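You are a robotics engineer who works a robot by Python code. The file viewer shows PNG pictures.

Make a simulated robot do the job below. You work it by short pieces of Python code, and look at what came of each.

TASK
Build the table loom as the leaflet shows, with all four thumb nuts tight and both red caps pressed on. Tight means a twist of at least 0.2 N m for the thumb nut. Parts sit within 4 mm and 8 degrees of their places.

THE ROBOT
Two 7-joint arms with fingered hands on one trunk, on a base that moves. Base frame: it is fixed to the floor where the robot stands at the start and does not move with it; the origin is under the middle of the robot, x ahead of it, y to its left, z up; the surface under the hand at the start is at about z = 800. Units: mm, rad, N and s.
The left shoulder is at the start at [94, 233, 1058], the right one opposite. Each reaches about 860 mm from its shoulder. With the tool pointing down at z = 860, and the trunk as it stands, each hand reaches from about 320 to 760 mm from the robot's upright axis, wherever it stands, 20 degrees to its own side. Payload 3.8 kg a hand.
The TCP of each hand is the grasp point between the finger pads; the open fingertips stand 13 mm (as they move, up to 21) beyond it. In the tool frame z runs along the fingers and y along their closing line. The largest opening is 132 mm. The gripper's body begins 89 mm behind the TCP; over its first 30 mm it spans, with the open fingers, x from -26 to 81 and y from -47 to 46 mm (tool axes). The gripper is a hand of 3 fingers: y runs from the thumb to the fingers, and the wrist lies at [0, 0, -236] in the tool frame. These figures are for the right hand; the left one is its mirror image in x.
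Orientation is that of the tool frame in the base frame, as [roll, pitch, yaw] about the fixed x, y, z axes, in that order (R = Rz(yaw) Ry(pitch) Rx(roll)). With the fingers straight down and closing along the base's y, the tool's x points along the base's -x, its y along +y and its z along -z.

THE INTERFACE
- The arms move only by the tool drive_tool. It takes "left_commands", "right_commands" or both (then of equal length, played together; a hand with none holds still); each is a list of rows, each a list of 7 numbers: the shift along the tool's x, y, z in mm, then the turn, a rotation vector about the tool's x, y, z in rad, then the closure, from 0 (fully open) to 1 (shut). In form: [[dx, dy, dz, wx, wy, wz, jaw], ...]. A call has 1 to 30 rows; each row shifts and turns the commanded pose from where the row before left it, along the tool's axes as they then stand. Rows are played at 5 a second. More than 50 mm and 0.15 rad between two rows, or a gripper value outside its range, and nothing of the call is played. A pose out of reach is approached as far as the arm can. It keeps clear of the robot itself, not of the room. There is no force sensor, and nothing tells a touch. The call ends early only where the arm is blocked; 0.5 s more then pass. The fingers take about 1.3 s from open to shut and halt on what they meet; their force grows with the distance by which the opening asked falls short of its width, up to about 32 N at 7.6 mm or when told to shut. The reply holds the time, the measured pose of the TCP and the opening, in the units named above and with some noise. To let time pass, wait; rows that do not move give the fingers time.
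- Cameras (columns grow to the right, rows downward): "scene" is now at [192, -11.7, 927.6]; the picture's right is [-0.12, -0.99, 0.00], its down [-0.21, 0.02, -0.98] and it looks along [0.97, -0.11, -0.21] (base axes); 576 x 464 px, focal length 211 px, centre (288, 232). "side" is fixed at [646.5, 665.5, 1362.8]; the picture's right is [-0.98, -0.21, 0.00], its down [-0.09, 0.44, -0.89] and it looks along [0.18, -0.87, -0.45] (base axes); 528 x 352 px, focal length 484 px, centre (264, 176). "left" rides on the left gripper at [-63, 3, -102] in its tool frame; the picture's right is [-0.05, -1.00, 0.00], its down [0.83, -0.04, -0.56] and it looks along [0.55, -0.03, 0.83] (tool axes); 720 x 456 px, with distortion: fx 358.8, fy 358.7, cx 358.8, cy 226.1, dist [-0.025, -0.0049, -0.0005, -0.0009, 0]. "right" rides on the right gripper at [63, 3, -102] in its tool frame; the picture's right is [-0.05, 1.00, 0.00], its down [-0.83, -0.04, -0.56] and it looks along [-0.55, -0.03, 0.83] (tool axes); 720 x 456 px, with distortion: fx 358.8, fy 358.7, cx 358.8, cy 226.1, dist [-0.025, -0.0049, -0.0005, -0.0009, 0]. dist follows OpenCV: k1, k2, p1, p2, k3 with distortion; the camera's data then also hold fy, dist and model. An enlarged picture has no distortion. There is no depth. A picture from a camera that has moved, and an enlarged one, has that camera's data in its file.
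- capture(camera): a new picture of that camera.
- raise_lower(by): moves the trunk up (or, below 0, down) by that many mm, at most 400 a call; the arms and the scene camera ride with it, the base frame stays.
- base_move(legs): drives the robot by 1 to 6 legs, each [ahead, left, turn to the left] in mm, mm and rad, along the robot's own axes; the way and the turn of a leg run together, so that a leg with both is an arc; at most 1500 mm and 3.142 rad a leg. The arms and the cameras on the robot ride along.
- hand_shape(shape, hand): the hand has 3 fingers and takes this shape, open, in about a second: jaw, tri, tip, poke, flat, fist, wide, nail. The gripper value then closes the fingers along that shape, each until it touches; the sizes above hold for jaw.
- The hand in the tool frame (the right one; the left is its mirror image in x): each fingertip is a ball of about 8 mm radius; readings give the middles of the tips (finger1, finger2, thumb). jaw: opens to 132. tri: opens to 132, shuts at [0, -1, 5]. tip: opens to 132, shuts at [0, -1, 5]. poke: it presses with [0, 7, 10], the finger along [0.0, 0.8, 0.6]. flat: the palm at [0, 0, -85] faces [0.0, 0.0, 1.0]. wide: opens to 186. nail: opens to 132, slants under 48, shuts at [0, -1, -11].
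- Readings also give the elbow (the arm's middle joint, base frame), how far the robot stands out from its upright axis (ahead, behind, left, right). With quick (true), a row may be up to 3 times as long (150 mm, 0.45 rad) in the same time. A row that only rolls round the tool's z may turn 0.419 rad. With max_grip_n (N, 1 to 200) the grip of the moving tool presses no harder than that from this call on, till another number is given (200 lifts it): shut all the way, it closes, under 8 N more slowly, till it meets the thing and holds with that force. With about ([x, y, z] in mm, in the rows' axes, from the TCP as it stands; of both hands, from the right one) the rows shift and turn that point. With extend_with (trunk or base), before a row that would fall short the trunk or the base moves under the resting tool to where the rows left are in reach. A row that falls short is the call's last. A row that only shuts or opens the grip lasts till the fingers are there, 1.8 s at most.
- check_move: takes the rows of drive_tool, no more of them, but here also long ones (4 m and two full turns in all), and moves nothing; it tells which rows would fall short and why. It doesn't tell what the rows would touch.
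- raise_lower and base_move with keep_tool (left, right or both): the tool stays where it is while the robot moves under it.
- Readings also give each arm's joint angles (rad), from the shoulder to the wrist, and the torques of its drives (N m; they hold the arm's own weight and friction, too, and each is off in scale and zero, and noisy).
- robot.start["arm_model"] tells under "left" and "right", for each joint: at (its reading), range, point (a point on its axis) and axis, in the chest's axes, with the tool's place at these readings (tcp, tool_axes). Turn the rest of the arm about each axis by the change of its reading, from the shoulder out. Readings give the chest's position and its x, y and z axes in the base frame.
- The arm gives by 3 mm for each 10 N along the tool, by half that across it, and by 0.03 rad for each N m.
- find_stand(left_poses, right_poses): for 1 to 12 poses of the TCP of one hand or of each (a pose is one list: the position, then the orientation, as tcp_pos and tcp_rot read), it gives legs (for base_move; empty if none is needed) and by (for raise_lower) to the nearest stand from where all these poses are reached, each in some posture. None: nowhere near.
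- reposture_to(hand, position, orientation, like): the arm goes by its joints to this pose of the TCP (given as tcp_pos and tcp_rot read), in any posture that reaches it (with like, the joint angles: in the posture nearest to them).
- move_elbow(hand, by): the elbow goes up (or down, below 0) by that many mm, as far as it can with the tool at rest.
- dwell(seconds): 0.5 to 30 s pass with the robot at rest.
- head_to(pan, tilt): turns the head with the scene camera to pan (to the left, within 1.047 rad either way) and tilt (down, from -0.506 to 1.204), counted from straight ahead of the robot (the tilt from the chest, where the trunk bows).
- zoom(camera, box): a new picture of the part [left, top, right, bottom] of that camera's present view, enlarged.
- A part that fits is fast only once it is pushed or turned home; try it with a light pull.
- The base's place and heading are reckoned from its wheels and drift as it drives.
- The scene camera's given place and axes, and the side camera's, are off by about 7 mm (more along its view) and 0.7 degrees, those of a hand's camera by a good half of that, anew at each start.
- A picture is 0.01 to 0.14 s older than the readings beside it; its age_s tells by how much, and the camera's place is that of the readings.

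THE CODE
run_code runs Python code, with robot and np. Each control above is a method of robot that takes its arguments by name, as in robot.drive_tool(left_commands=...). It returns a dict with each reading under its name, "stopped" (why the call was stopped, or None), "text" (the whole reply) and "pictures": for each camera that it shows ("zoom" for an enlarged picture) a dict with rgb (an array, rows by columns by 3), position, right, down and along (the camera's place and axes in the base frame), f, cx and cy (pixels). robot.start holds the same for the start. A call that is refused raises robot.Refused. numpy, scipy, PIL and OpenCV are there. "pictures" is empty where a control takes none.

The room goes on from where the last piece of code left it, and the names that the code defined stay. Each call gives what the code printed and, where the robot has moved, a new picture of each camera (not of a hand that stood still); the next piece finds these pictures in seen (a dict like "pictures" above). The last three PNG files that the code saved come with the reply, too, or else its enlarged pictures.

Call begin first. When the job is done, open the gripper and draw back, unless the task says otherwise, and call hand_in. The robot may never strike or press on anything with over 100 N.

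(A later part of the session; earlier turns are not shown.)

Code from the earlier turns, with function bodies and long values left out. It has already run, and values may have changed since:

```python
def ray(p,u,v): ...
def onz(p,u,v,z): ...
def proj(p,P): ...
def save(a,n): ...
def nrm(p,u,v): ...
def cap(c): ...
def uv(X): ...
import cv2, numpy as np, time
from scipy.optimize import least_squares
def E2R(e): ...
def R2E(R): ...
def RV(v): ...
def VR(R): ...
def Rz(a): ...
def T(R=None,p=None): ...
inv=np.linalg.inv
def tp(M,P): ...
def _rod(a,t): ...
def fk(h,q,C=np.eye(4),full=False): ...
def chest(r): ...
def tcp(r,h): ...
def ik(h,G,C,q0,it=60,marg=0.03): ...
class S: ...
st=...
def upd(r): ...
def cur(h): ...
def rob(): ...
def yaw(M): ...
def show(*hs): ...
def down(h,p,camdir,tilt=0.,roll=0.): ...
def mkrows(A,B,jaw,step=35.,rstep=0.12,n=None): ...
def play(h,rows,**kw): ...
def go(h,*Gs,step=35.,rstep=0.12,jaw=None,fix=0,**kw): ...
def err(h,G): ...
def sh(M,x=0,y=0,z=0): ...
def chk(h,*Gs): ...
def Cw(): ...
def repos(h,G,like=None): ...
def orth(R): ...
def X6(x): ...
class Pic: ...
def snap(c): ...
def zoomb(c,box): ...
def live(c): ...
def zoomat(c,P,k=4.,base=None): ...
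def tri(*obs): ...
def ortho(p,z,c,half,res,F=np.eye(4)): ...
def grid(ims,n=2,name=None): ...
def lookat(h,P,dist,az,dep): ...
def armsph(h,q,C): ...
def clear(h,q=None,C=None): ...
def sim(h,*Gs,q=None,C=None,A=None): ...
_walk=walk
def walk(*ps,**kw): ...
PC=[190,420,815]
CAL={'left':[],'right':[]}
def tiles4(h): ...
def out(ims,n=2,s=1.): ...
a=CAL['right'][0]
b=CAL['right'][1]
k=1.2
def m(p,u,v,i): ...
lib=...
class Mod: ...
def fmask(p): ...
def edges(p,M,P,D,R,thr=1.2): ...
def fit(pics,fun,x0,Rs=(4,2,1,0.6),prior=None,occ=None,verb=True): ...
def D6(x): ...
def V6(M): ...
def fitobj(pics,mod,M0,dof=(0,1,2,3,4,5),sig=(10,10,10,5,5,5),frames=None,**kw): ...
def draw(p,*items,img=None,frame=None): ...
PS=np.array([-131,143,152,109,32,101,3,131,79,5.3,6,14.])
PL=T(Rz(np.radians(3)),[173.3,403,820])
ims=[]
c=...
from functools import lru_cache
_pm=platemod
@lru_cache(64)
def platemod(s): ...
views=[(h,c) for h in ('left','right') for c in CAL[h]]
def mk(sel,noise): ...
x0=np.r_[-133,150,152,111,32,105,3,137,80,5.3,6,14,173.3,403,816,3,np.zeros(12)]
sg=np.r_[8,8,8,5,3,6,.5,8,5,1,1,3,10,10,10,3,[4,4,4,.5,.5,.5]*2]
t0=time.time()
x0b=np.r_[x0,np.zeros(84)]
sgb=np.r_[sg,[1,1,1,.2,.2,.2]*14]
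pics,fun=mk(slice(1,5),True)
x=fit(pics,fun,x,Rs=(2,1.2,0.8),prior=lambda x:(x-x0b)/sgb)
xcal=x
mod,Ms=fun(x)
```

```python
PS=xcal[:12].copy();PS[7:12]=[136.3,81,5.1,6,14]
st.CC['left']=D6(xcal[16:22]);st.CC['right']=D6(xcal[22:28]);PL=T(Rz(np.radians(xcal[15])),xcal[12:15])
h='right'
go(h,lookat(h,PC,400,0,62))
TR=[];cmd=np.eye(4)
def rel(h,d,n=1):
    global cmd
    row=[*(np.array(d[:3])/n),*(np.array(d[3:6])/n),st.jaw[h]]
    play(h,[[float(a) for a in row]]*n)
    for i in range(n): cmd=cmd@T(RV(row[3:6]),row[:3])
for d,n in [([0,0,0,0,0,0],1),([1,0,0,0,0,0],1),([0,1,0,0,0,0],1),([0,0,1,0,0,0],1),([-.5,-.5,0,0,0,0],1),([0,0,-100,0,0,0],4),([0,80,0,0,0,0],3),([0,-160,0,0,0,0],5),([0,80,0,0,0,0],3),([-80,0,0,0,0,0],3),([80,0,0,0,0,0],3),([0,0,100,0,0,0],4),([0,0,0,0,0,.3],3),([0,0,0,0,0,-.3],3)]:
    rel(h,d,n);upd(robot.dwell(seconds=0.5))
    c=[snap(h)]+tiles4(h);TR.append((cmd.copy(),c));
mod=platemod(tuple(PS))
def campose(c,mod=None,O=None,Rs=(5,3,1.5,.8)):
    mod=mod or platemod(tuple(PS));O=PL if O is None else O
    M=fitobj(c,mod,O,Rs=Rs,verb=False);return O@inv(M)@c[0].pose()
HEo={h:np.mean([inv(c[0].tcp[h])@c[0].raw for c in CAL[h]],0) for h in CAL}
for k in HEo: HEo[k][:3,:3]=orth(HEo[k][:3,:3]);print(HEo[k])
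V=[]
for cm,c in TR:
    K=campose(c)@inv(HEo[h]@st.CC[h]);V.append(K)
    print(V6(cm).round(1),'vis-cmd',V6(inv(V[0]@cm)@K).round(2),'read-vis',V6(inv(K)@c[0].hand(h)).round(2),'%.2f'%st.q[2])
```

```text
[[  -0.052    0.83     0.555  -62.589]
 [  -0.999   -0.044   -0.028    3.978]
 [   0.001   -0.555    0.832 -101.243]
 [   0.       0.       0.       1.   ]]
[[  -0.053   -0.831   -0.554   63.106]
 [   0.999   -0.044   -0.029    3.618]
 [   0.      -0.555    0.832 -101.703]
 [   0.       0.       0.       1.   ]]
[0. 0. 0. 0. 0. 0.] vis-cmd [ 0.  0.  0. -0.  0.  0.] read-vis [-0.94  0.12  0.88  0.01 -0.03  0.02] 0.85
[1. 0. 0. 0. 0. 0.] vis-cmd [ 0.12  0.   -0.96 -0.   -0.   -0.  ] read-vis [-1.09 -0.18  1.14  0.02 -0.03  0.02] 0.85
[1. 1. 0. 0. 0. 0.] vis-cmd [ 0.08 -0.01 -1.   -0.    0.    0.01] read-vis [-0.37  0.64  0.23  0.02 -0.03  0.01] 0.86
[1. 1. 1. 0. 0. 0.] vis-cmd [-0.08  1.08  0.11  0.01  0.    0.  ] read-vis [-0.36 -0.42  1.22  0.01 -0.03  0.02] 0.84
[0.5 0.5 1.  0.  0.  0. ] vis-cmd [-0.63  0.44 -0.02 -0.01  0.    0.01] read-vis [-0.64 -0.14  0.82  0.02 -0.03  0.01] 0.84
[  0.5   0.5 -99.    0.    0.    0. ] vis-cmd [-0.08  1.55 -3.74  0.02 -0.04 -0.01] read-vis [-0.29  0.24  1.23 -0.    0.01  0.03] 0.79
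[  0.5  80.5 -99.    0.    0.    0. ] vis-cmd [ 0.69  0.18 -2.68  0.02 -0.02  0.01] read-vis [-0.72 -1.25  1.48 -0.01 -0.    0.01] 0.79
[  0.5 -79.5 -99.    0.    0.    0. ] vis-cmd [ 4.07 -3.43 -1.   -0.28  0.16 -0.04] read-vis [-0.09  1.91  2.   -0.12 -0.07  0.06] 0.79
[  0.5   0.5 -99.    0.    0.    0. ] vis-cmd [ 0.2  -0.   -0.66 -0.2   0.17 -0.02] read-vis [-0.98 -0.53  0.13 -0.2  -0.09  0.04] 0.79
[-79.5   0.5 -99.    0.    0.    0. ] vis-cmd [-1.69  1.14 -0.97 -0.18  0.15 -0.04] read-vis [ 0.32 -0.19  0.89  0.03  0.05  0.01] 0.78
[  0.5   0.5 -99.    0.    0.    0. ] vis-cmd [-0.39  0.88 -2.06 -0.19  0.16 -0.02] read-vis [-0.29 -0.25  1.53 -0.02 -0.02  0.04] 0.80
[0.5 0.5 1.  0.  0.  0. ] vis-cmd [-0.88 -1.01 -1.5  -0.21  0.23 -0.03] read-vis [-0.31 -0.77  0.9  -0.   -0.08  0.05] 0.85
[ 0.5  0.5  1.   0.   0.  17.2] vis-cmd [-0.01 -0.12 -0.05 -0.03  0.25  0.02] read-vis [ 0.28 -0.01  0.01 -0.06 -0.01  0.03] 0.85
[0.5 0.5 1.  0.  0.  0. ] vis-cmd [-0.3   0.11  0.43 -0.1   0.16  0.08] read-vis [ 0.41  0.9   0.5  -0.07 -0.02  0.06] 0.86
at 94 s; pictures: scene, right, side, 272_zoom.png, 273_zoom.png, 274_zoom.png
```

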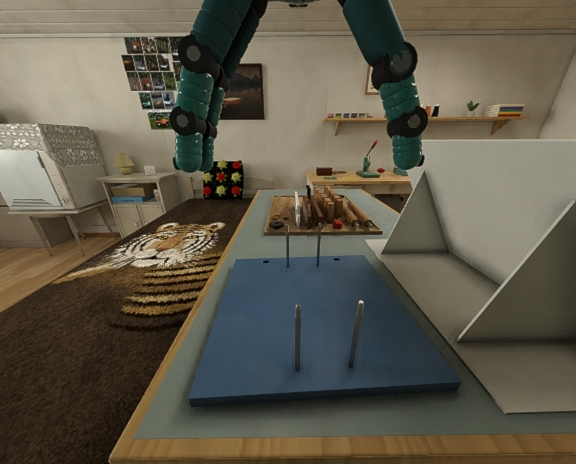

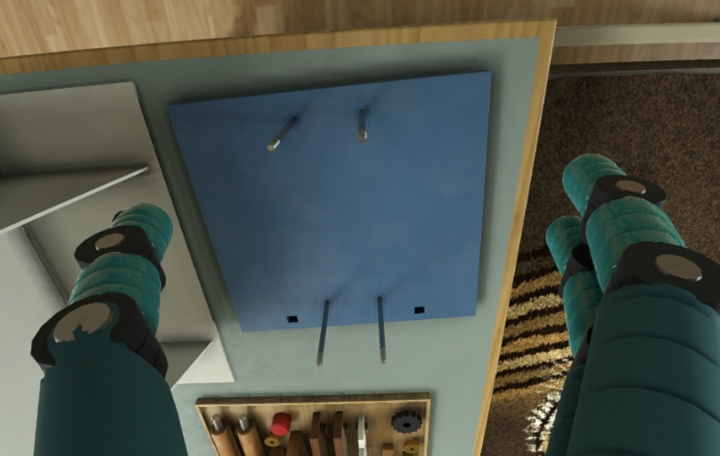

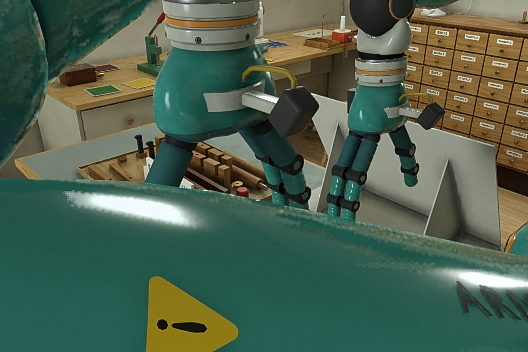

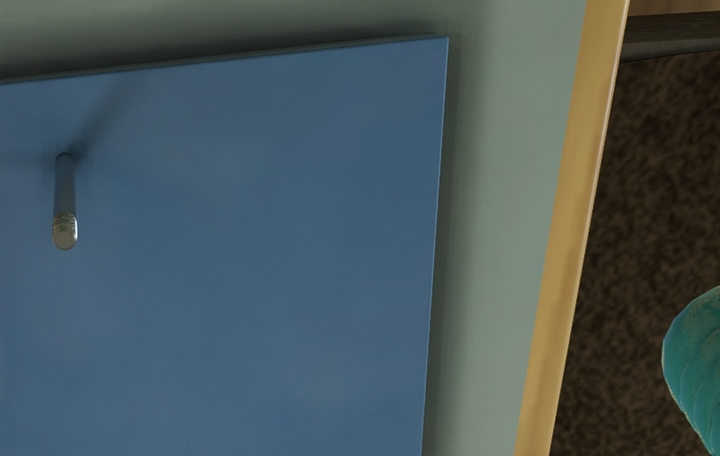

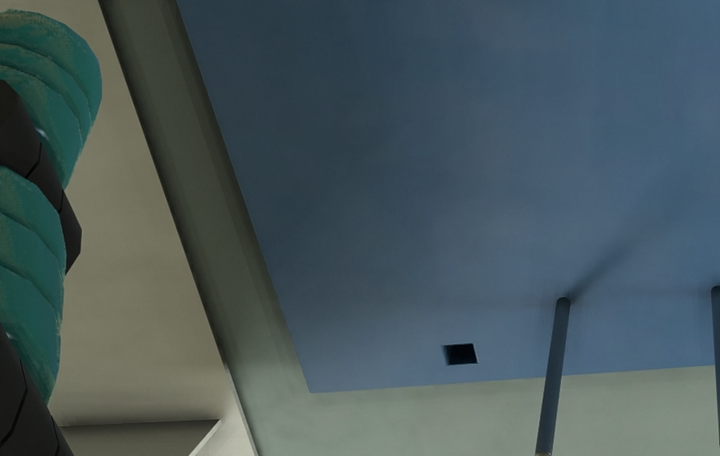

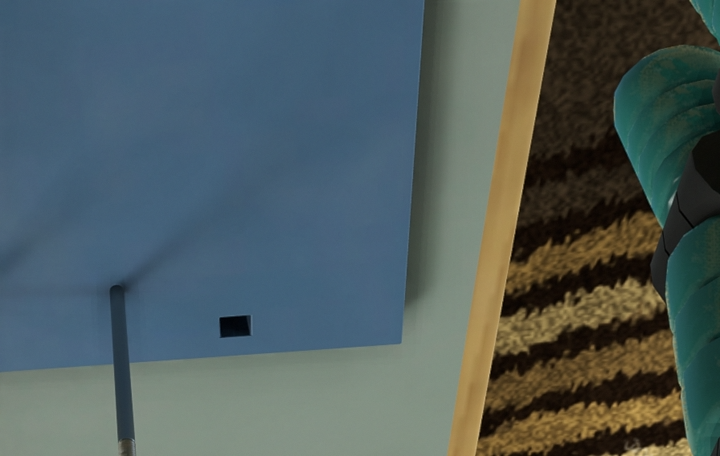

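```python
def vis(h):
    c=[zoomb(h,[170,50,550,290]),zoomb(h,[190,170,510,372])]
    return campose(c,Rs=(4,2,1))@inv(HEo[h]@st.CC[h]),c
K0,_=vis(h);cmd=np.eye(4);prev=np.zeros(6)
for d,n in [([0]*6,1),([0]*6,3),([.2,0,0,0,0,0],1),([.2,0,0,0,0,0],1),([.2,0,0,0,0,0],1),([.2,0,0,0,0,0],1),([.2,0,0,0,0,0],1),([0,.5,0,0,0,0],1),([0,.5,0,0,0,0],1),([0,.5,0,0,0,0],1),([0,.5,0,0,0,0],1),([0,0,1,0,0,0],1),([0,0,1,0,0,0],1),([0,0,1,0,0,0],1),([0,0,1,0,0,0],1),([0,0,2,0,0,0],10),([0,0,2,0,0,0],10),([0,0,-4,0,0,0],10),([0,0,-4,0,0,0],1),([0]*6,1)]:
    rel(h,d,n);K,c=vis(h);e=V6(inv(K0@cmd)@K)
    print(d[:3],n,'err',e.round(2),'d_odom',(st.W[:3,:3]@K[:3,:3]@(e-prev)[:3]).round(2),'read-vis',V6(inv(K)@cur(h))[:3].round(2),st.r['chest position'],st.r['clock']);prev=e
save(c[0].rgb[:20,:20],'z%d.png'%st.n)
```

```text
[0, 0, 0] 1 err [ 0.13  0.03 -0.01  0.01 -0.    0.01] d_odom [-0.09  0.1   0.03] read-vis [0.32 0.88 0.47] [306.0, 339.5, 1179.6] 94.1
[0, 0, 0] 3 err [ 0.11  0.05 -0.01  0.01  0.    0.  ] d_odom [ 0.04  0.01 -0.  ] read-vis [0.33 0.86 0.57] [306.0, 339.5, 1179.6] 94.8
[0.2, 0, 0] 1 err [-0.07  0.04 -0.01  0.01 -0.    0.  ] d_odom [ 0.13 -0.11 -0.02] read-vis [0.32 0.87 0.46] [306.0, 339.5, 1179.6] 95.1
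[0.2, 0, 0] 1 err [ 0.67 -0.02  0.24  0.02  0.01  0.01] d_odom [-0.65  0.4  -0.17] read-vis [ 0.23 -0.3  -0.  ] [306.0, 339.5, 1179.6] 95.5
[0.2, 0, 0] 1 err [ 0.5   0.08  0.1   0.01 -0.01  0.  ] d_odom [ 0.21 -0.02  0.13] read-vis [ 0.19 -0.27  0.04] [306.1, 339.5, 1179.6] 95.8
[0.2, 0, 0] 1 err [ 0.31  0.01  0.07  0.   -0.01  0.  ] d_odom [ 0.12 -0.17  0.01] read-vis [ 0.2  -0.34  0.07] [306.0, 339.5, 1179.6] 96.1
[0.2, 0, 0] 1 err [ 0.24 -0.06 -0.78  0.02  0.01  0.  ] d_odom [ 0.08 -0.15  0.84] read-vis [-0.71 -0.18  0.74] [306.0, 339.5, 1179.6] 96.5
[0, 0.5, 0] 1 err [ 0.25  0.34 -0.96  0.01  0.   -0.  ] d_odom [0.25 0.31 0.18] read-vis [-0.06  1.01 -0.12] [306.1, 339.5, 1179.6] 96.9
[0, 0.5, 0] 1 err [ 0.28 -0.03 -1.01  0.   -0.01  0.02] d_odom [-0.24 -0.28  0.05] read-vis [-0.09  0.88 -0.07] [306.0, 339.5, 1179.6] 97.2
[0, 0.5, 0] 1 err [ 0.34  0.42 -0.94  0.02 -0.   -0.01] d_odom [ 0.22  0.4  -0.07] read-vis [0.   0.67 0.07] [306.1, 339.5, 1179.6] 97.6
[0, 0.5, 0] 1 err [ 0.35  0.91 -0.95  0.01  0.01 -0.01] d_odom [0.28 0.4  0.01] read-vis [-0.6  -0.1   1.33] [306.0, 339.5, 1179.6] 98.0
[0, 0, 1] 1 err [ 0.2   1.11 -1.1  -0.   -0.01 -0.  ] d_odom [0.24 0.06 0.14] read-vis [-1.86 -0.36  0.34] [306.0, 339.5, 1179.6] 98.5
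[0, 0, 1] 1 err [-0.08  1.16  0.11 -0.   -0.01 -0.01] d_odom [ 0.16 -0.05 -1.23] read-vis [-0.01  0.22  0.89] [306.1, 339.5, 1179.6] 99.0
[0, 0, 1] 1 err [ 0.03  1.16 -0.84  0.01 -0.   -0.  ] d_odom [-0.01  0.01  0.96] read-vis [-0.04  0.16  0.85] [306.0, 339.5, 1179.6] 99.3
[0, 0, 1] 1 err [-0.21  1.16 -0.55 -0.01 -0.   -0.01] d_odom [ 0.17 -0.12 -0.31] read-vis [-1.09  0.75 -0.67] [306.0, 339.5, 1179.6] 99.9
[0, 0, 2] 10 err [ 0.52  0.21 -0.24 -0.01  0.    0.01] d_odom [-1.18 -0.31 -0.24] read-vis [-0.53  0.16  0.06] [306.1, 339.5, 1179.6] 101.9
[0, 0, 2] 10 err [ 1.49  1.43  0.25  0.03  0.04 -0.  ] d_odom [-0.09  1.59 -0.39] read-vis [0.14 0.37 0.55] [306.1, 339.5, 1179.6] 104.1
[0, 0, -4] 10 err [ 0.81  0.24  0.47  0.   -0.01  0.  ] d_odom [-0.19 -1.35 -0.28] read-vis [-0.68  0.93  0.87] [306.0, 339.5, 1179.6] 106.2
[0, 0, -4] 1 err [ 0.22  0.13  0.2   0.01 -0.01 -0.01] d_odom [ 0.43 -0.45  0.21] read-vis [-0.54  0.51 -0.33] [306.0, 339.5, 1179.6] 106.7
[0, 0, 0] 1 err [ 0.08  0.17  0.26 -0.    0.    0.  ] d_odom [ 0.13 -0.05 -0.08] read-vis [-0.49  0.53 -0.3 ] [306.1, 339.5, 1179.6] 107.0
at 107 s; pictures: scene, side, z8.png
```

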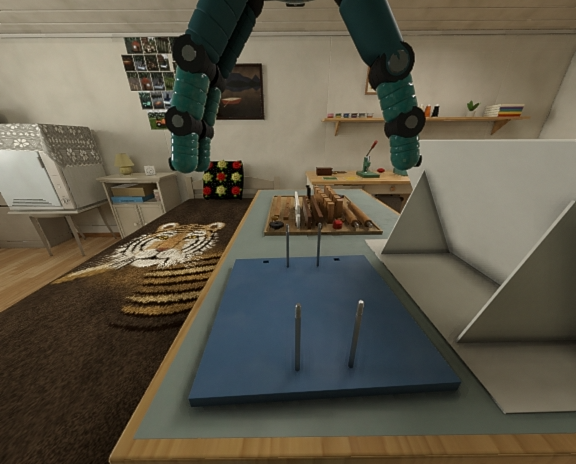

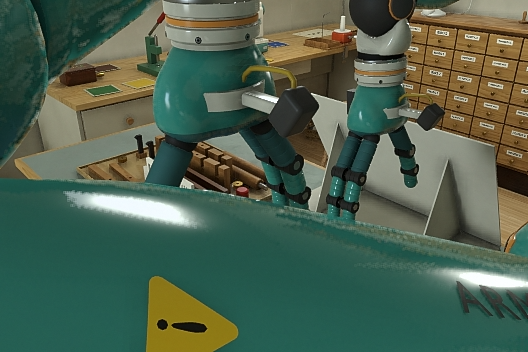

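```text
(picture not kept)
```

```python
views=[(h,c) for h in ('left','right') for c in CAL[h]]+[('right',c) for i,(cm,c) in enumerate(TR) if i in (0,5,6,7,8,9,11,12)]
nv=len(views)
x0b=np.r_[PS,PL[:3,3],2.65,np.zeros(12),np.zeros(6*nv)];sgb=np.r_[8,8,8,5,3,6,.5,8,5,1,1,1,10,10,10,3,[3,3,3,.4,.4,.4]*2,[.6,.6,.6,.07,.07,.07]*nv]
pics,fun=mk(slice(1,5),True)
x=np.r_[PS,xcal[12:],np.zeros(6*(nv-14))]
x=fit(pics,fun,x,Rs=(3,2,1.2,0.8),prior=lambda x:(x-x0b)/sgb);print(x[:28],st.sd[:28]);print(x[28:].reshape(-1,6).std(0))
xcal=x
mod,Ms=fun(x)
out([draw(p,(mod,M),frame=np.eye(4)) for p,M in list(zip(pics,Ms))[12:16]])
```

```text
fit n=6554 med=0.041 in=0.94
[-134.515  150.233  149.966  110.006   32.016   98.467    2.901  134.17    80.052    5.457    6.333   15.658  172.925  401.202  819.353    2.577    3.422
    2.755    1.852    0.083   -0.121    0.258   -0.615   -2.779    1.156    0.153   -0.133   -0.004] [0.292 0.332 0.326 0.24  0.07  0.228 0.01  0.297 0.176 0.028 0.028 0.279 0.226 0.227 0.907 0.097 0.419 0.536 0.984 0.031 0.057 0.087 0.397 0.501 1.044 0.023
 0.051 0.086]
[0.642 0.437 0.513 0.033 0.044 0.045]
at 107 s; pictures: o0009.png
```

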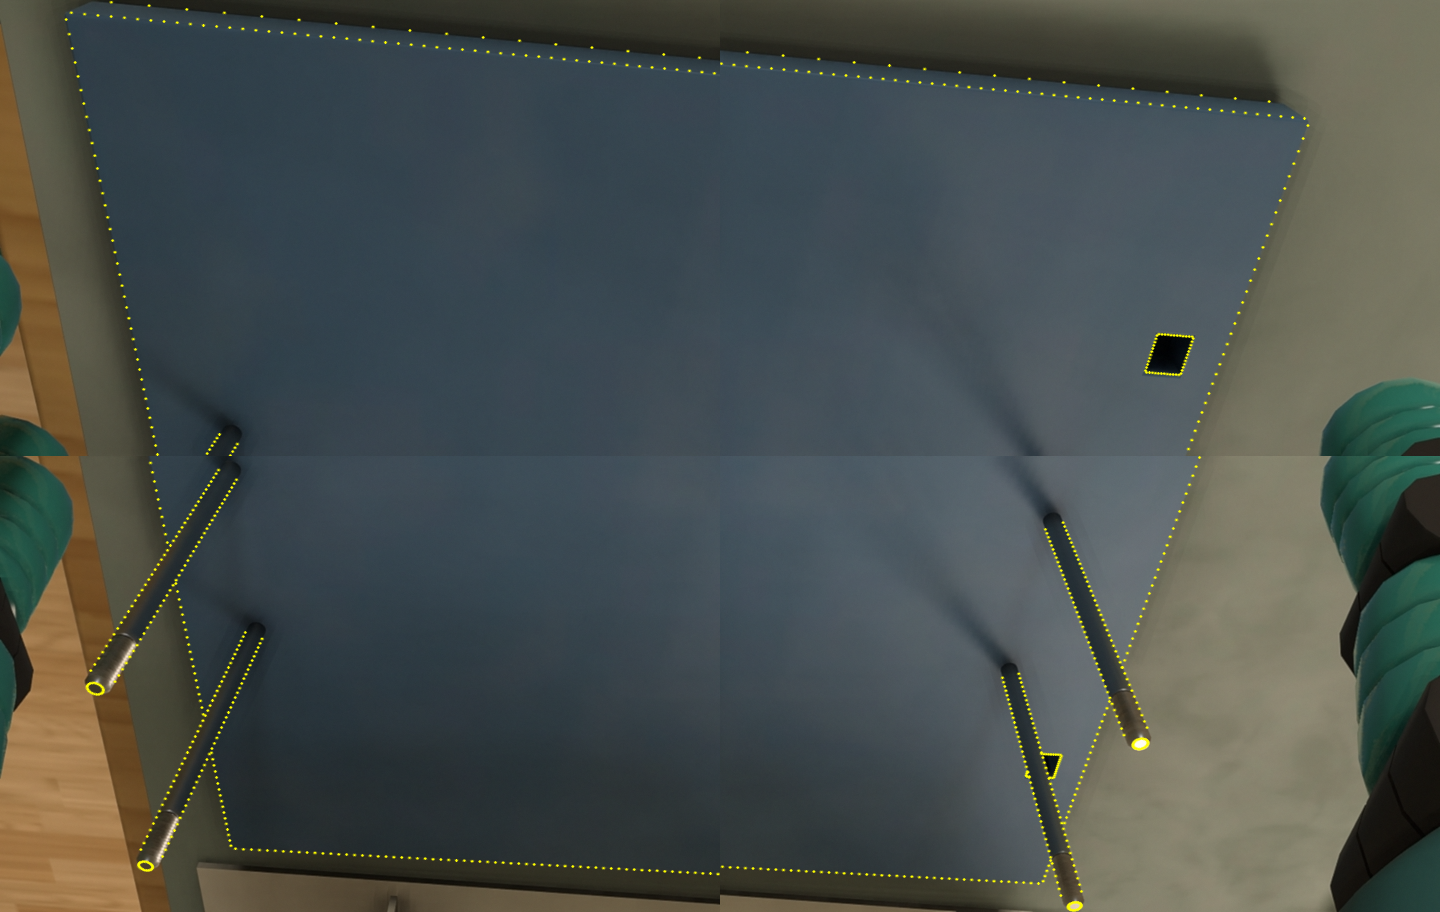

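```python
PS=xcal[:12].copy();st.CC['left']=D6(xcal[16:22]);st.CC['right']=D6(xcal[22:28]);PL=T(Rz(np.radians(xcal[15])),xcal[12:15])
PM=platemod(tuple(PS))
sc=[zoomb('scene',[180,240,470,420]),zoomb('scene',[240,210,400,320]),zoomb('scene',[260,280,400,390])]
M=fitobj(sc,PM,PL,Rs=(12,8,5,3,1.5,.8));st.CC['scene']=inv(inv(st.W)@sc[0].raw)@PL@inv(M)@sc[0].pose();print('scene',V6(st.CC['scene']))
out([draw(p,(PM,PL)) for p in sc],3)
lib=r'''
if not hasattr(st,'cmd'): st.cmd={'left':None,'right':None}
def blend(A,B,g): return T(RV(g*VR(B[:3,:3]@A[:3,:3].T))@A[:3,:3],A[:3,3]+g*(B[:3,3]-A[:3,3]))
def cmdp(h):
    if st.cmd[h] is None: st.cmd[h]=tcp(st.r,h);st.cn=getattr(st,'cn',{});st.cn[h]=1
    return inv(st.W)@st.cmd[h]
def reset(*hs):
    for h in hs or ('left','right'): st.cmd[h]=None
def play(h,rows,free=True,**kw):
    cmdp(h)
    for i in range(0,len(rows),30):
        r=upd(robot.drive_tool(**{h+'_commands':rows[i:i+30]},**kw))
        if r.get('stopped') or any('short' in k for k in r):
            print([(k,v) for k,v in r.items() if 'short' in k],r['text'][:300]);reset(h);return False
        for w in rows[i:i+30]: st.cmd[h]=st.cmd[h]@T(RV(w[3:6]),w[:3])
    if free:
        big=sum(np.linalg.norm(w[:3])+300*np.linalg.norm(w[3:6]) for w in rows)
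        if big>0.5:
            st.cn[h]=min(st.cn[h]+1,2 if big>150 else 5);st.cmd[h]=blend(st.cmd[h],tcp(st.r,h),1/st.cn[h])
    return True
def go(h,*Gs,step=35.,rstep=0.12,jaw=None,fix=0,free=True,**kw):
    if jaw is not None: st.jaw[h]=jaw
    A=cmdp(h);rows=[]
    for G in Gs:
        rows+=mkrows(A,G,st.jaw[h],step,rstep);A=G
    ok=play(h,rows,free,**kw)
    for i in range(fix):
        if ok: ok=play(h,mkrows(cmdp(h),A,st.jaw[h],step,rstep),free,**kw)
    return ok
def grip(h,jaw,n=1,**kw):
    st.jaw[h]=float(jaw);play(h,[[0,0,0,0,0,0,float(jaw)]]*n,False,**kw);return st.r[h+'_gripper_width']
def walk(*ps,**kw):
    r=_walk(*ps,**kw);st.Whist[st.ep]=st.W.copy();st.ep+=1;reset();return r
def repos(h,G,like=None):
    M=st.W@G;kw={} if like is None else dict(like=[float(x) for x in like]);reset(h)
    return upd(robot.reposture_to(hand=h,position=[float(x) for x in M[:3,3]],orientation=[float(x) for x in R2E(M[:3,:3])],**kw))
def trunk(by,**kw):
    reset();return upd(robot.raise_lower(by=float(by),**kw))
def elbow(h,by):
    reset(h);return upd(robot.move_elbow(hand=h,by=float(by)))
def shape(h,s):
    st.jaw[h]=0.;return upd(robot.hand_shape(shape=s,hand=h))
def wait(s=0.5): return upd(robot.dwell(seconds=s))
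def carry(h,z=1230,x=400,y=210,cd=0):
    B=rob();return down(h,tp(B,[x,y if h=='left' else -y,z]),np.degrees(yaw(B))+cd)
def noimg():
    st.n+=1;save(np.zeros((4,4,3)),'o%04d.png'%st.n)
'''
open('lib5.py','w').write(lib);exec(lib)
G=carry('right');print(sim('right',sh(cur('right'),z=1230-cur('right')[2,3]),G))
go('right',sh(cur('right'),z=1230-cur('right')[2,3]),G);go('left',carry('left'));show()
print(clear('right'))
```

```text
fit n=567 med=0.088 in=0.85
scene [ 0.158 -2.911 10.075 -0.678  0.204  0.591]
[(np.float64(0.1), 187, array([ 2.41,  0.74, -1.59,  1.44,  2.4 , -1.68, -0.39])), (np.float64(0.0), 129, array([ 2.36,  1.26, -1.64,  1.69,  2.21, -1.74, -0.66]))]
robot [-320.  438.] 0.1 chest z 1180.2 out [453.0, 280.0, 500.0, 498.0] t 110.9
left [  79.5  649.9 1229.7] x [1.    0.002 0.001] z [ 0.001  0.004 -1.   ] w 131.8 q [ 2.09  1.24 -1.26  1.68  2.1  -1.9  -0.56] elb [ -91.  871. 1356.]
right [  80.4  231.3 1231.4] x [-1.    -0.004  0.002] z [-0.002 -0.002 -1.   ] w 131.7 q [ 2.35  1.25 -1.63  1.68  2.21 -1.75 -0.66] elb [-113.   20. 1398.]
129.0064531918654
at 111 s; pictures: scene, right, left, side, o0010.png
```

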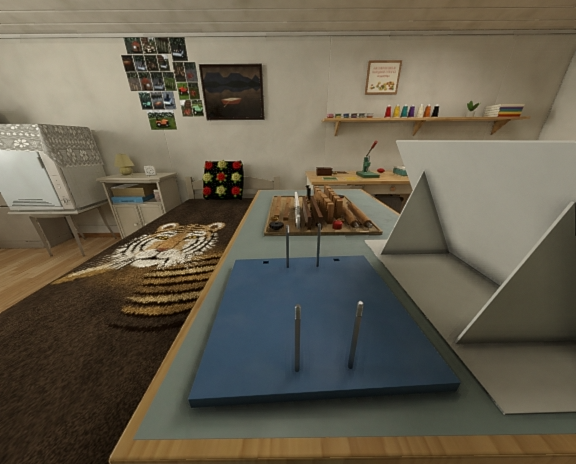

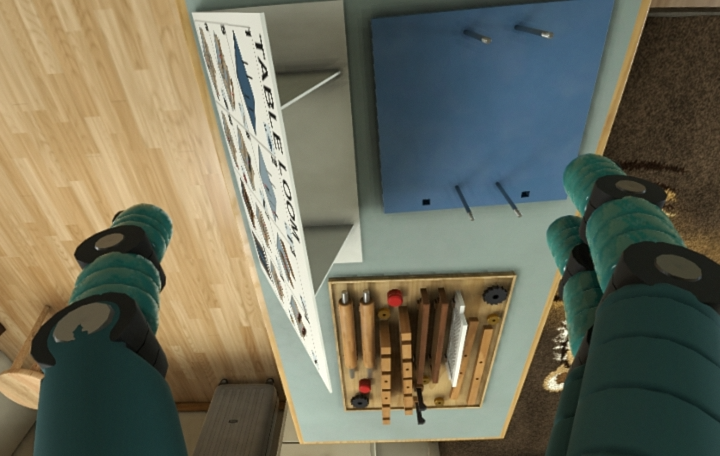

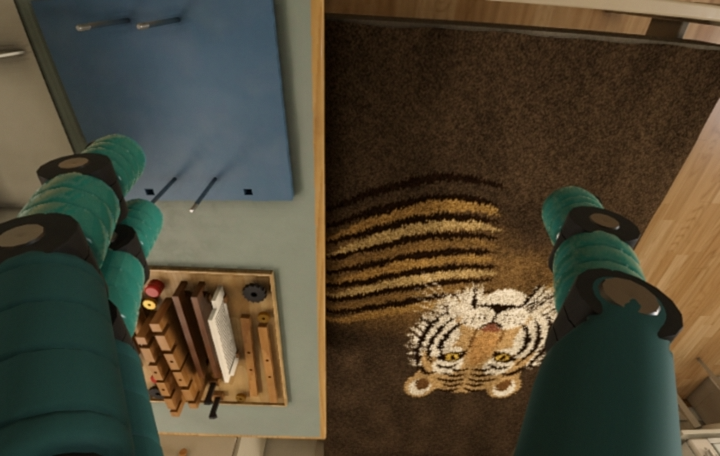

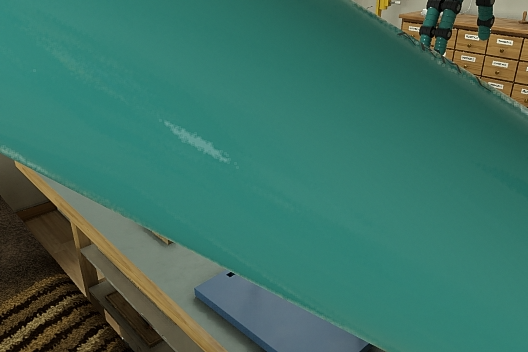

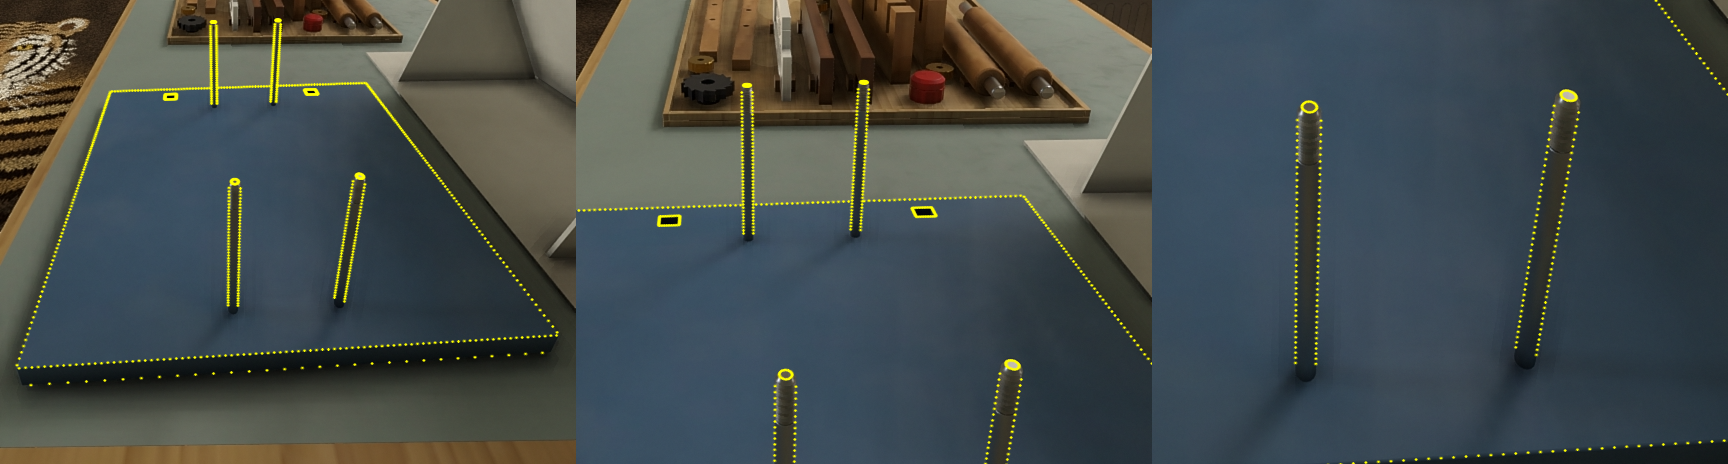

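```python
r=walk((-400,440,0),(-400,-540,0),(230,-540,0),(230,-540,90),(230,-400,90));show()
```

```text
robot [ 226. -362.] 87.7 chest z 1181.0 out [452.0, 280.0, 501.0, 498.0] t 128.5
left [  25.6   45.1 1230.2] x [0.039 0.999 0.005] z [-0.     0.005 -1.   ] w 131.8 q [ 2.09  1.24 -1.26  1.69  2.1  -1.9  -0.56] elb [-203. -116. 1356.]
right [ 444.9   28.3 1232.1] x [-0.036 -0.999  0.002] z [ 0.003 -0.002 -1.   ] w 131.7 q [ 2.35  1.25 -1.63  1.68  2.21 -1.75 -0.66] elb [ 655. -175. 1397.]
at 129 s; pictures: scene, right, left, side
```

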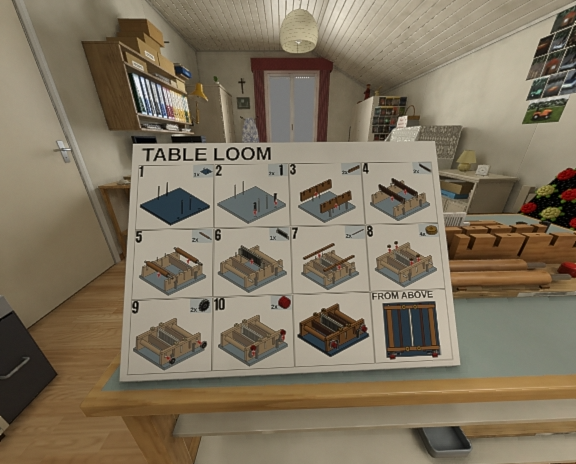

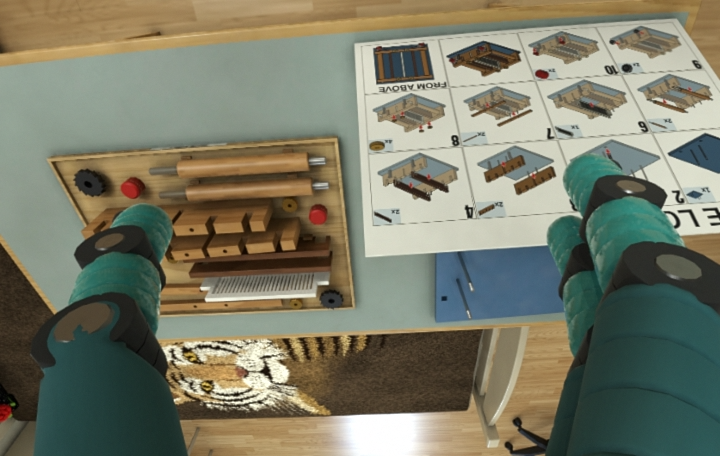

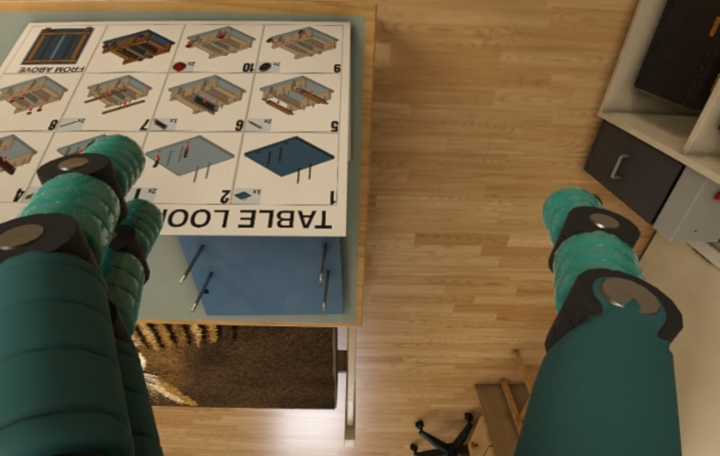

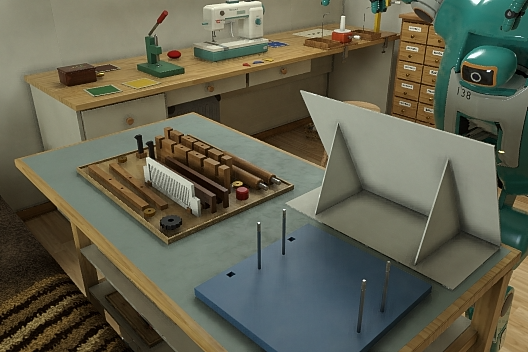

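```python
B=[[290,290,378,361],[366,292,454,363],[128,295,216,366],[208,294,296,365]]
zs=[zoomb('scene',b) for b in B];out(zs,2,1.4)
B=[[212,160,300,231],[355,158,443,229],[130,225,218,296],[210,224,298,295],[285,224,373,295],[360,222,448,293]]
zs=[zoomb('scene',b) for b in B];out(zs,3)
sd=[zoomb('side',[185,200,445,352]),zoomb('side',[215,195,325,285]),zoomb('side',[320,245,440,345])]
M=fitobj(sd,PM,PL,Rs=(20,12,8,5,3,1.5,.8));st.CC['side']=inv(inv(st.Wside)@sd[0].raw)@PL@inv(M)@sd[0].pose();print('side',V6(st.CC['side']))
out([draw(p,(PM,PL)) for p in sd],3)
```

```text
fit n=436 med=0.549 in=0.36
side [31.243 -2.152  4.721 -0.178 -1.937  1.575]
at 129 s; pictures: o0011.png, o0012.png, o0013.png
```

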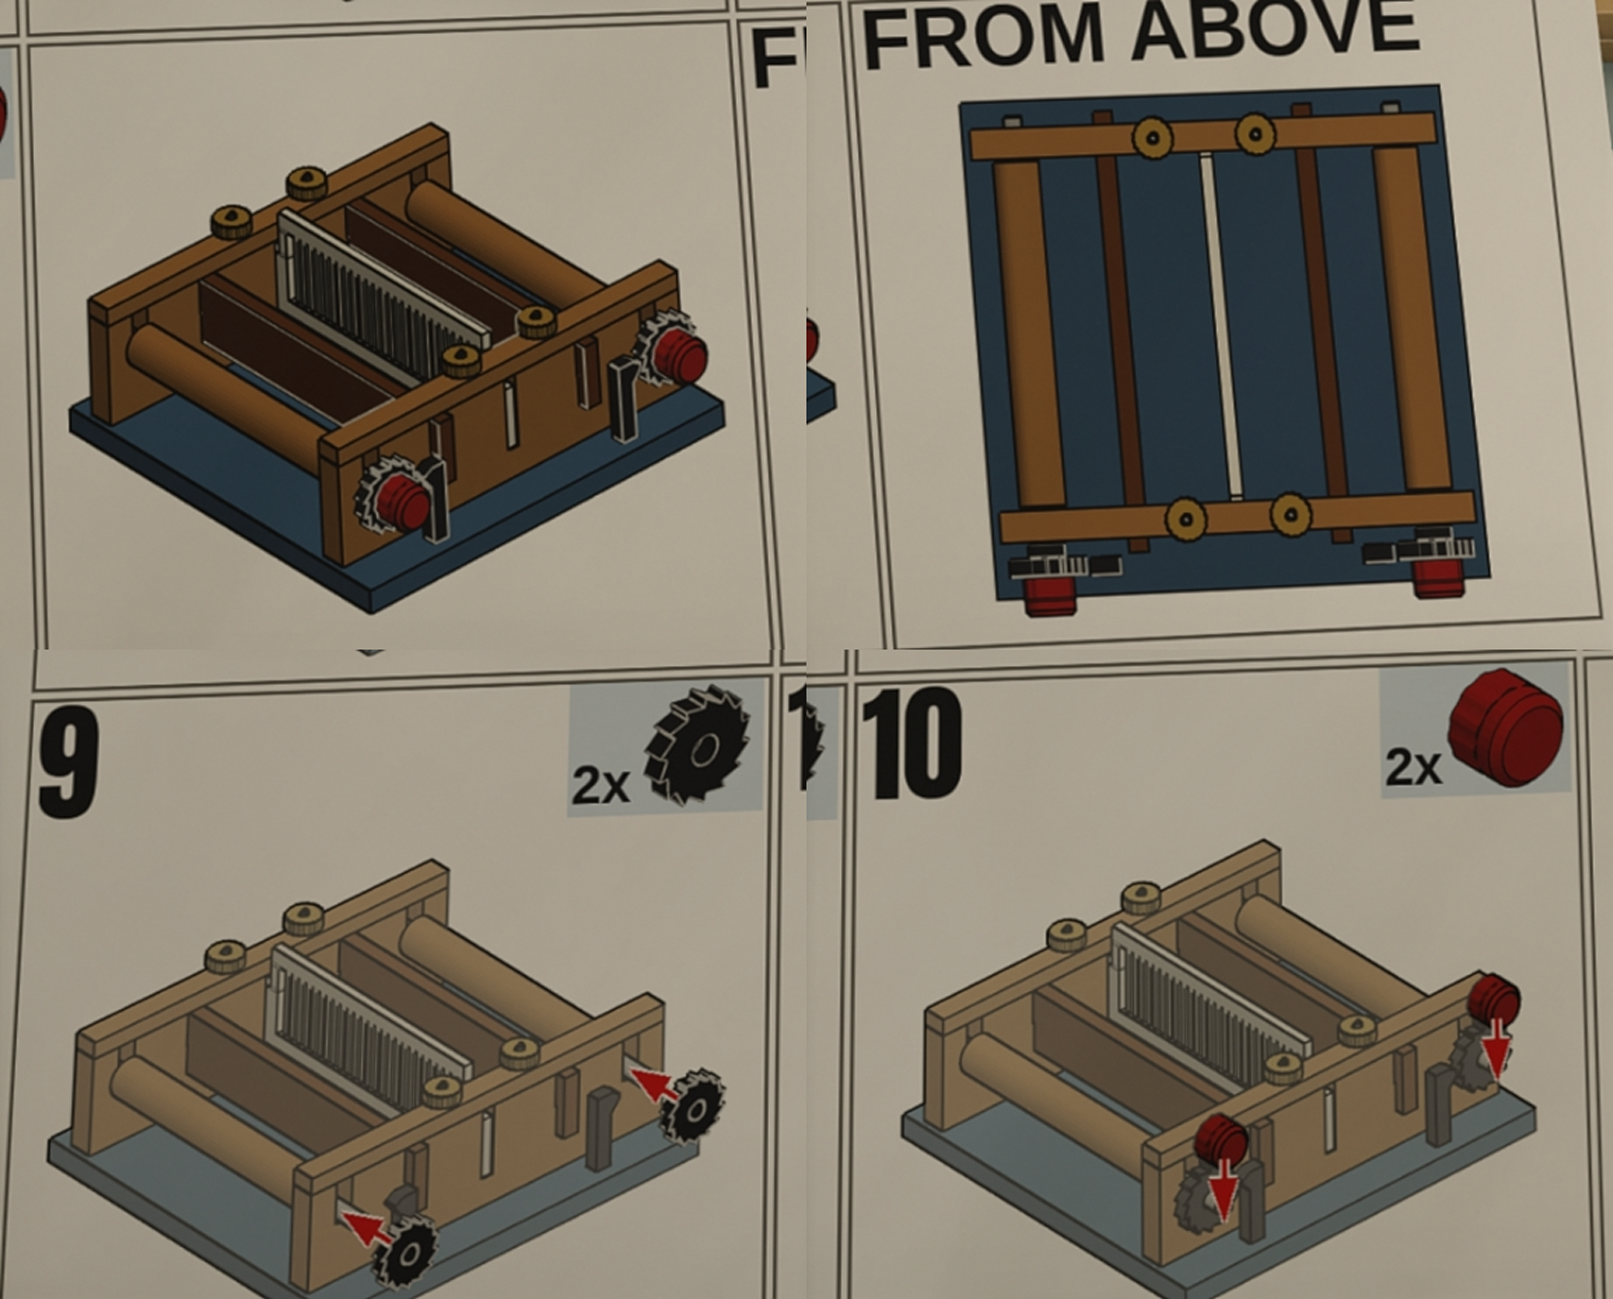

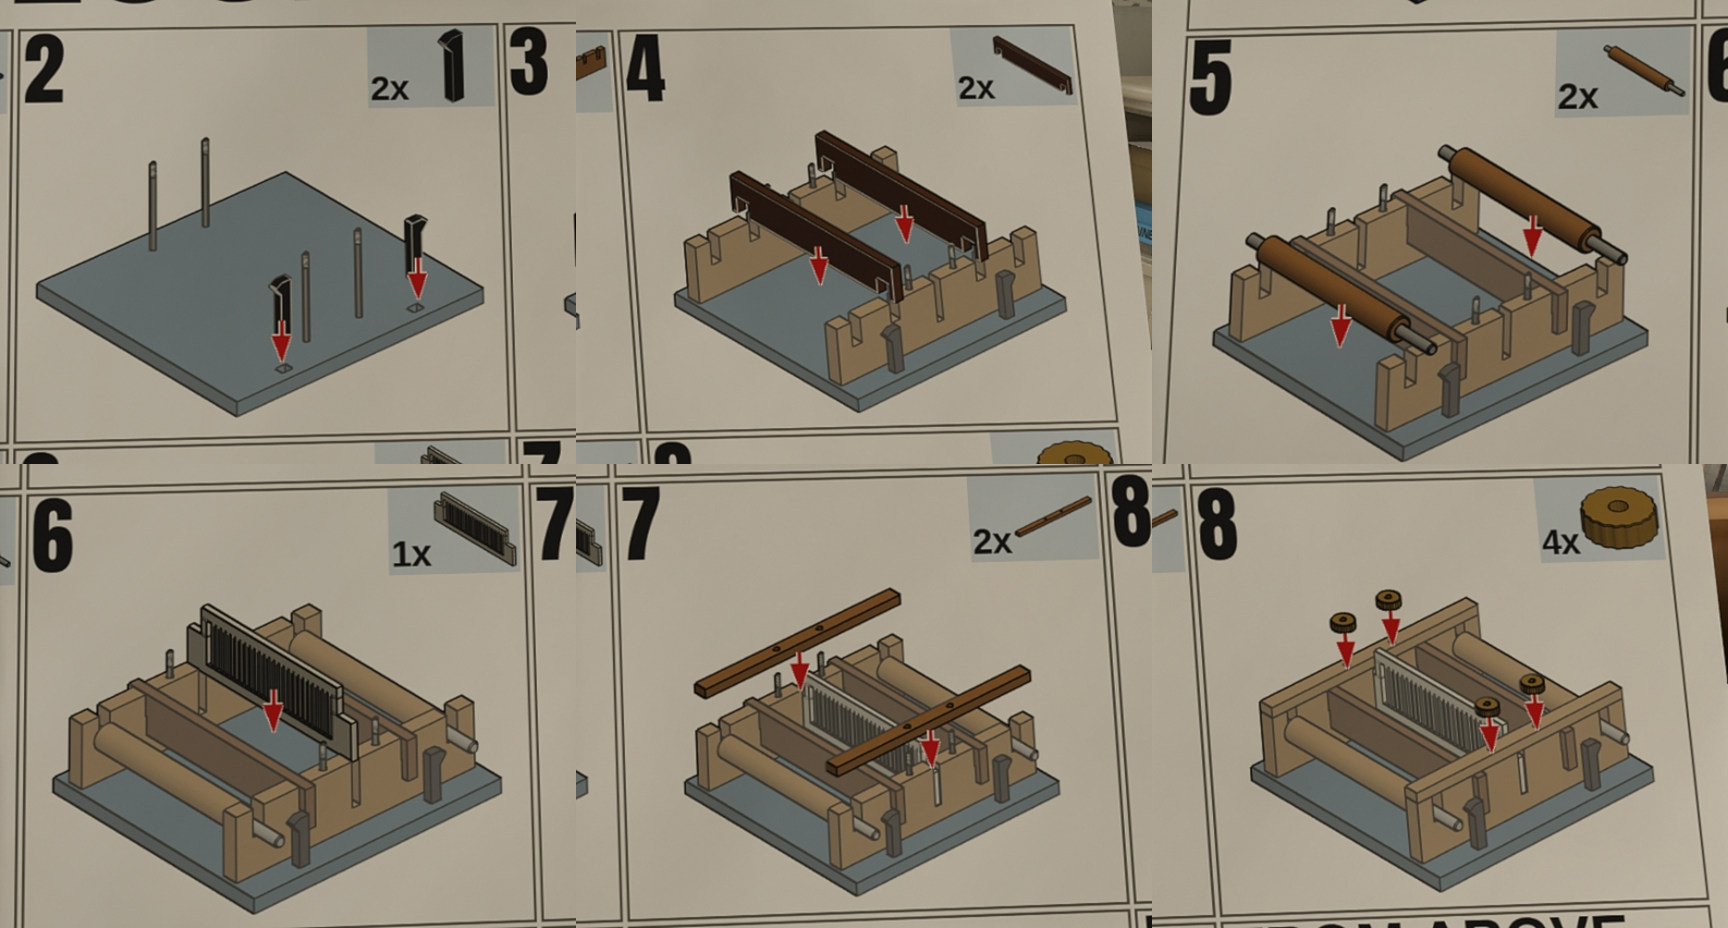

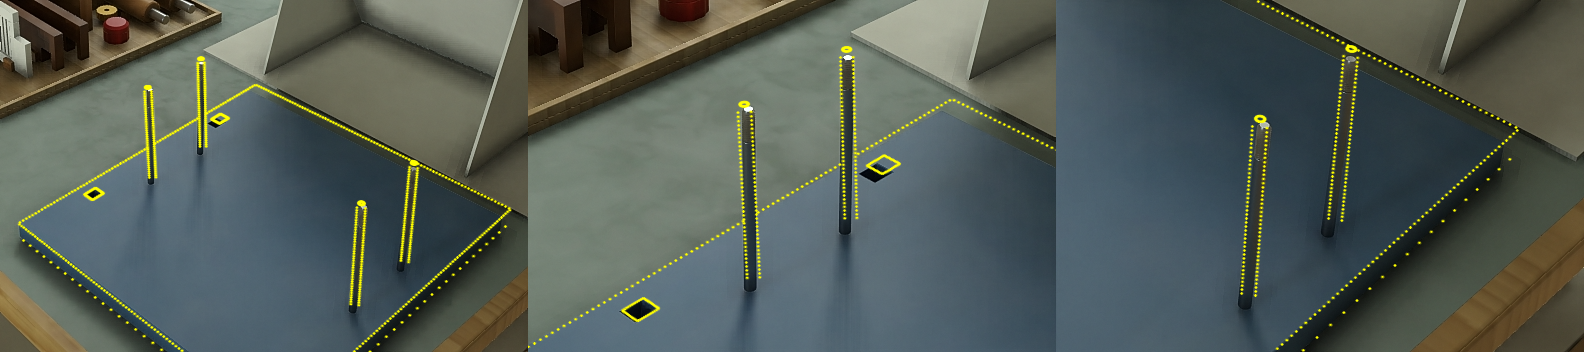

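```python
def pnp(obs,M0,dof=range(6)):
    dof=list(dof)
    def full(x): y=np.zeros(6);y[dof]=x;return y
    s=least_squares(lambda x:np.concatenate([p.proj(tp(M0@D6(full(x)),P))-[u,v] for p,P,u,v in obs]+[x*1e-3]),np.zeros(len(dof)));print('pnp rms px %.2f'%np.sqrt(np.mean(s.fun**2)))
    return M0@D6(full(s.x))
st.CC['side']=np.eye(4)
M=pnp([(sd[1],[134,80,0],112,309),(sd[1],[134,-80,0],346,174),(sd[1],[110,32,98.5],220,109),(sd[1],[110,-32,98.5],319,57),(sd[2],[-110,32,98.5],208,125),(sd[2],[-110,-32,98.5],295,59),(sd[0],[150,150,0],21,223)],PL)
M=fitobj(sd,PM,M,Rs=(3,1.5,.8));st.CC['side']=inv(inv(st.Wside)@sd[0].raw)@PL@inv(M)@sd[0].pose();print('side',V6(st.CC['side']))
out([draw(p,(PM,PL)) for p in sd],3)
walk((780,-400,90));show()
```

```text
pnp rms px 0.82
fit n=538 med=0.067 in=0.88
side [ 1.706  2.027 -6.612  0.357 -0.155  0.158]
robot [ 771. -401.] 90.1 chest z 1180.6 out [453.0, 280.0, 500.0, 498.0] t 133.8
left [ 559.8    3.1 1230.1] x [-0.002  1.     0.002] z [-0.004  0.002 -1.   ] w 131.8 q [ 2.09  1.24 -1.26  1.69  2.1  -1.9  -0.56] elb [ 340. -169. 1358.]
right [ 980.3    3.9 1230.9] x [ 0.002 -1.     0.003] z [-0.001 -0.003 -1.   ] w 131.7 q [ 2.35  1.25 -1.63  1.68  2.21 -1.75 -0.66] elb [1194. -194. 1399.]
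at 134 s; pictures: scene, right, left, side, o0014.png
```

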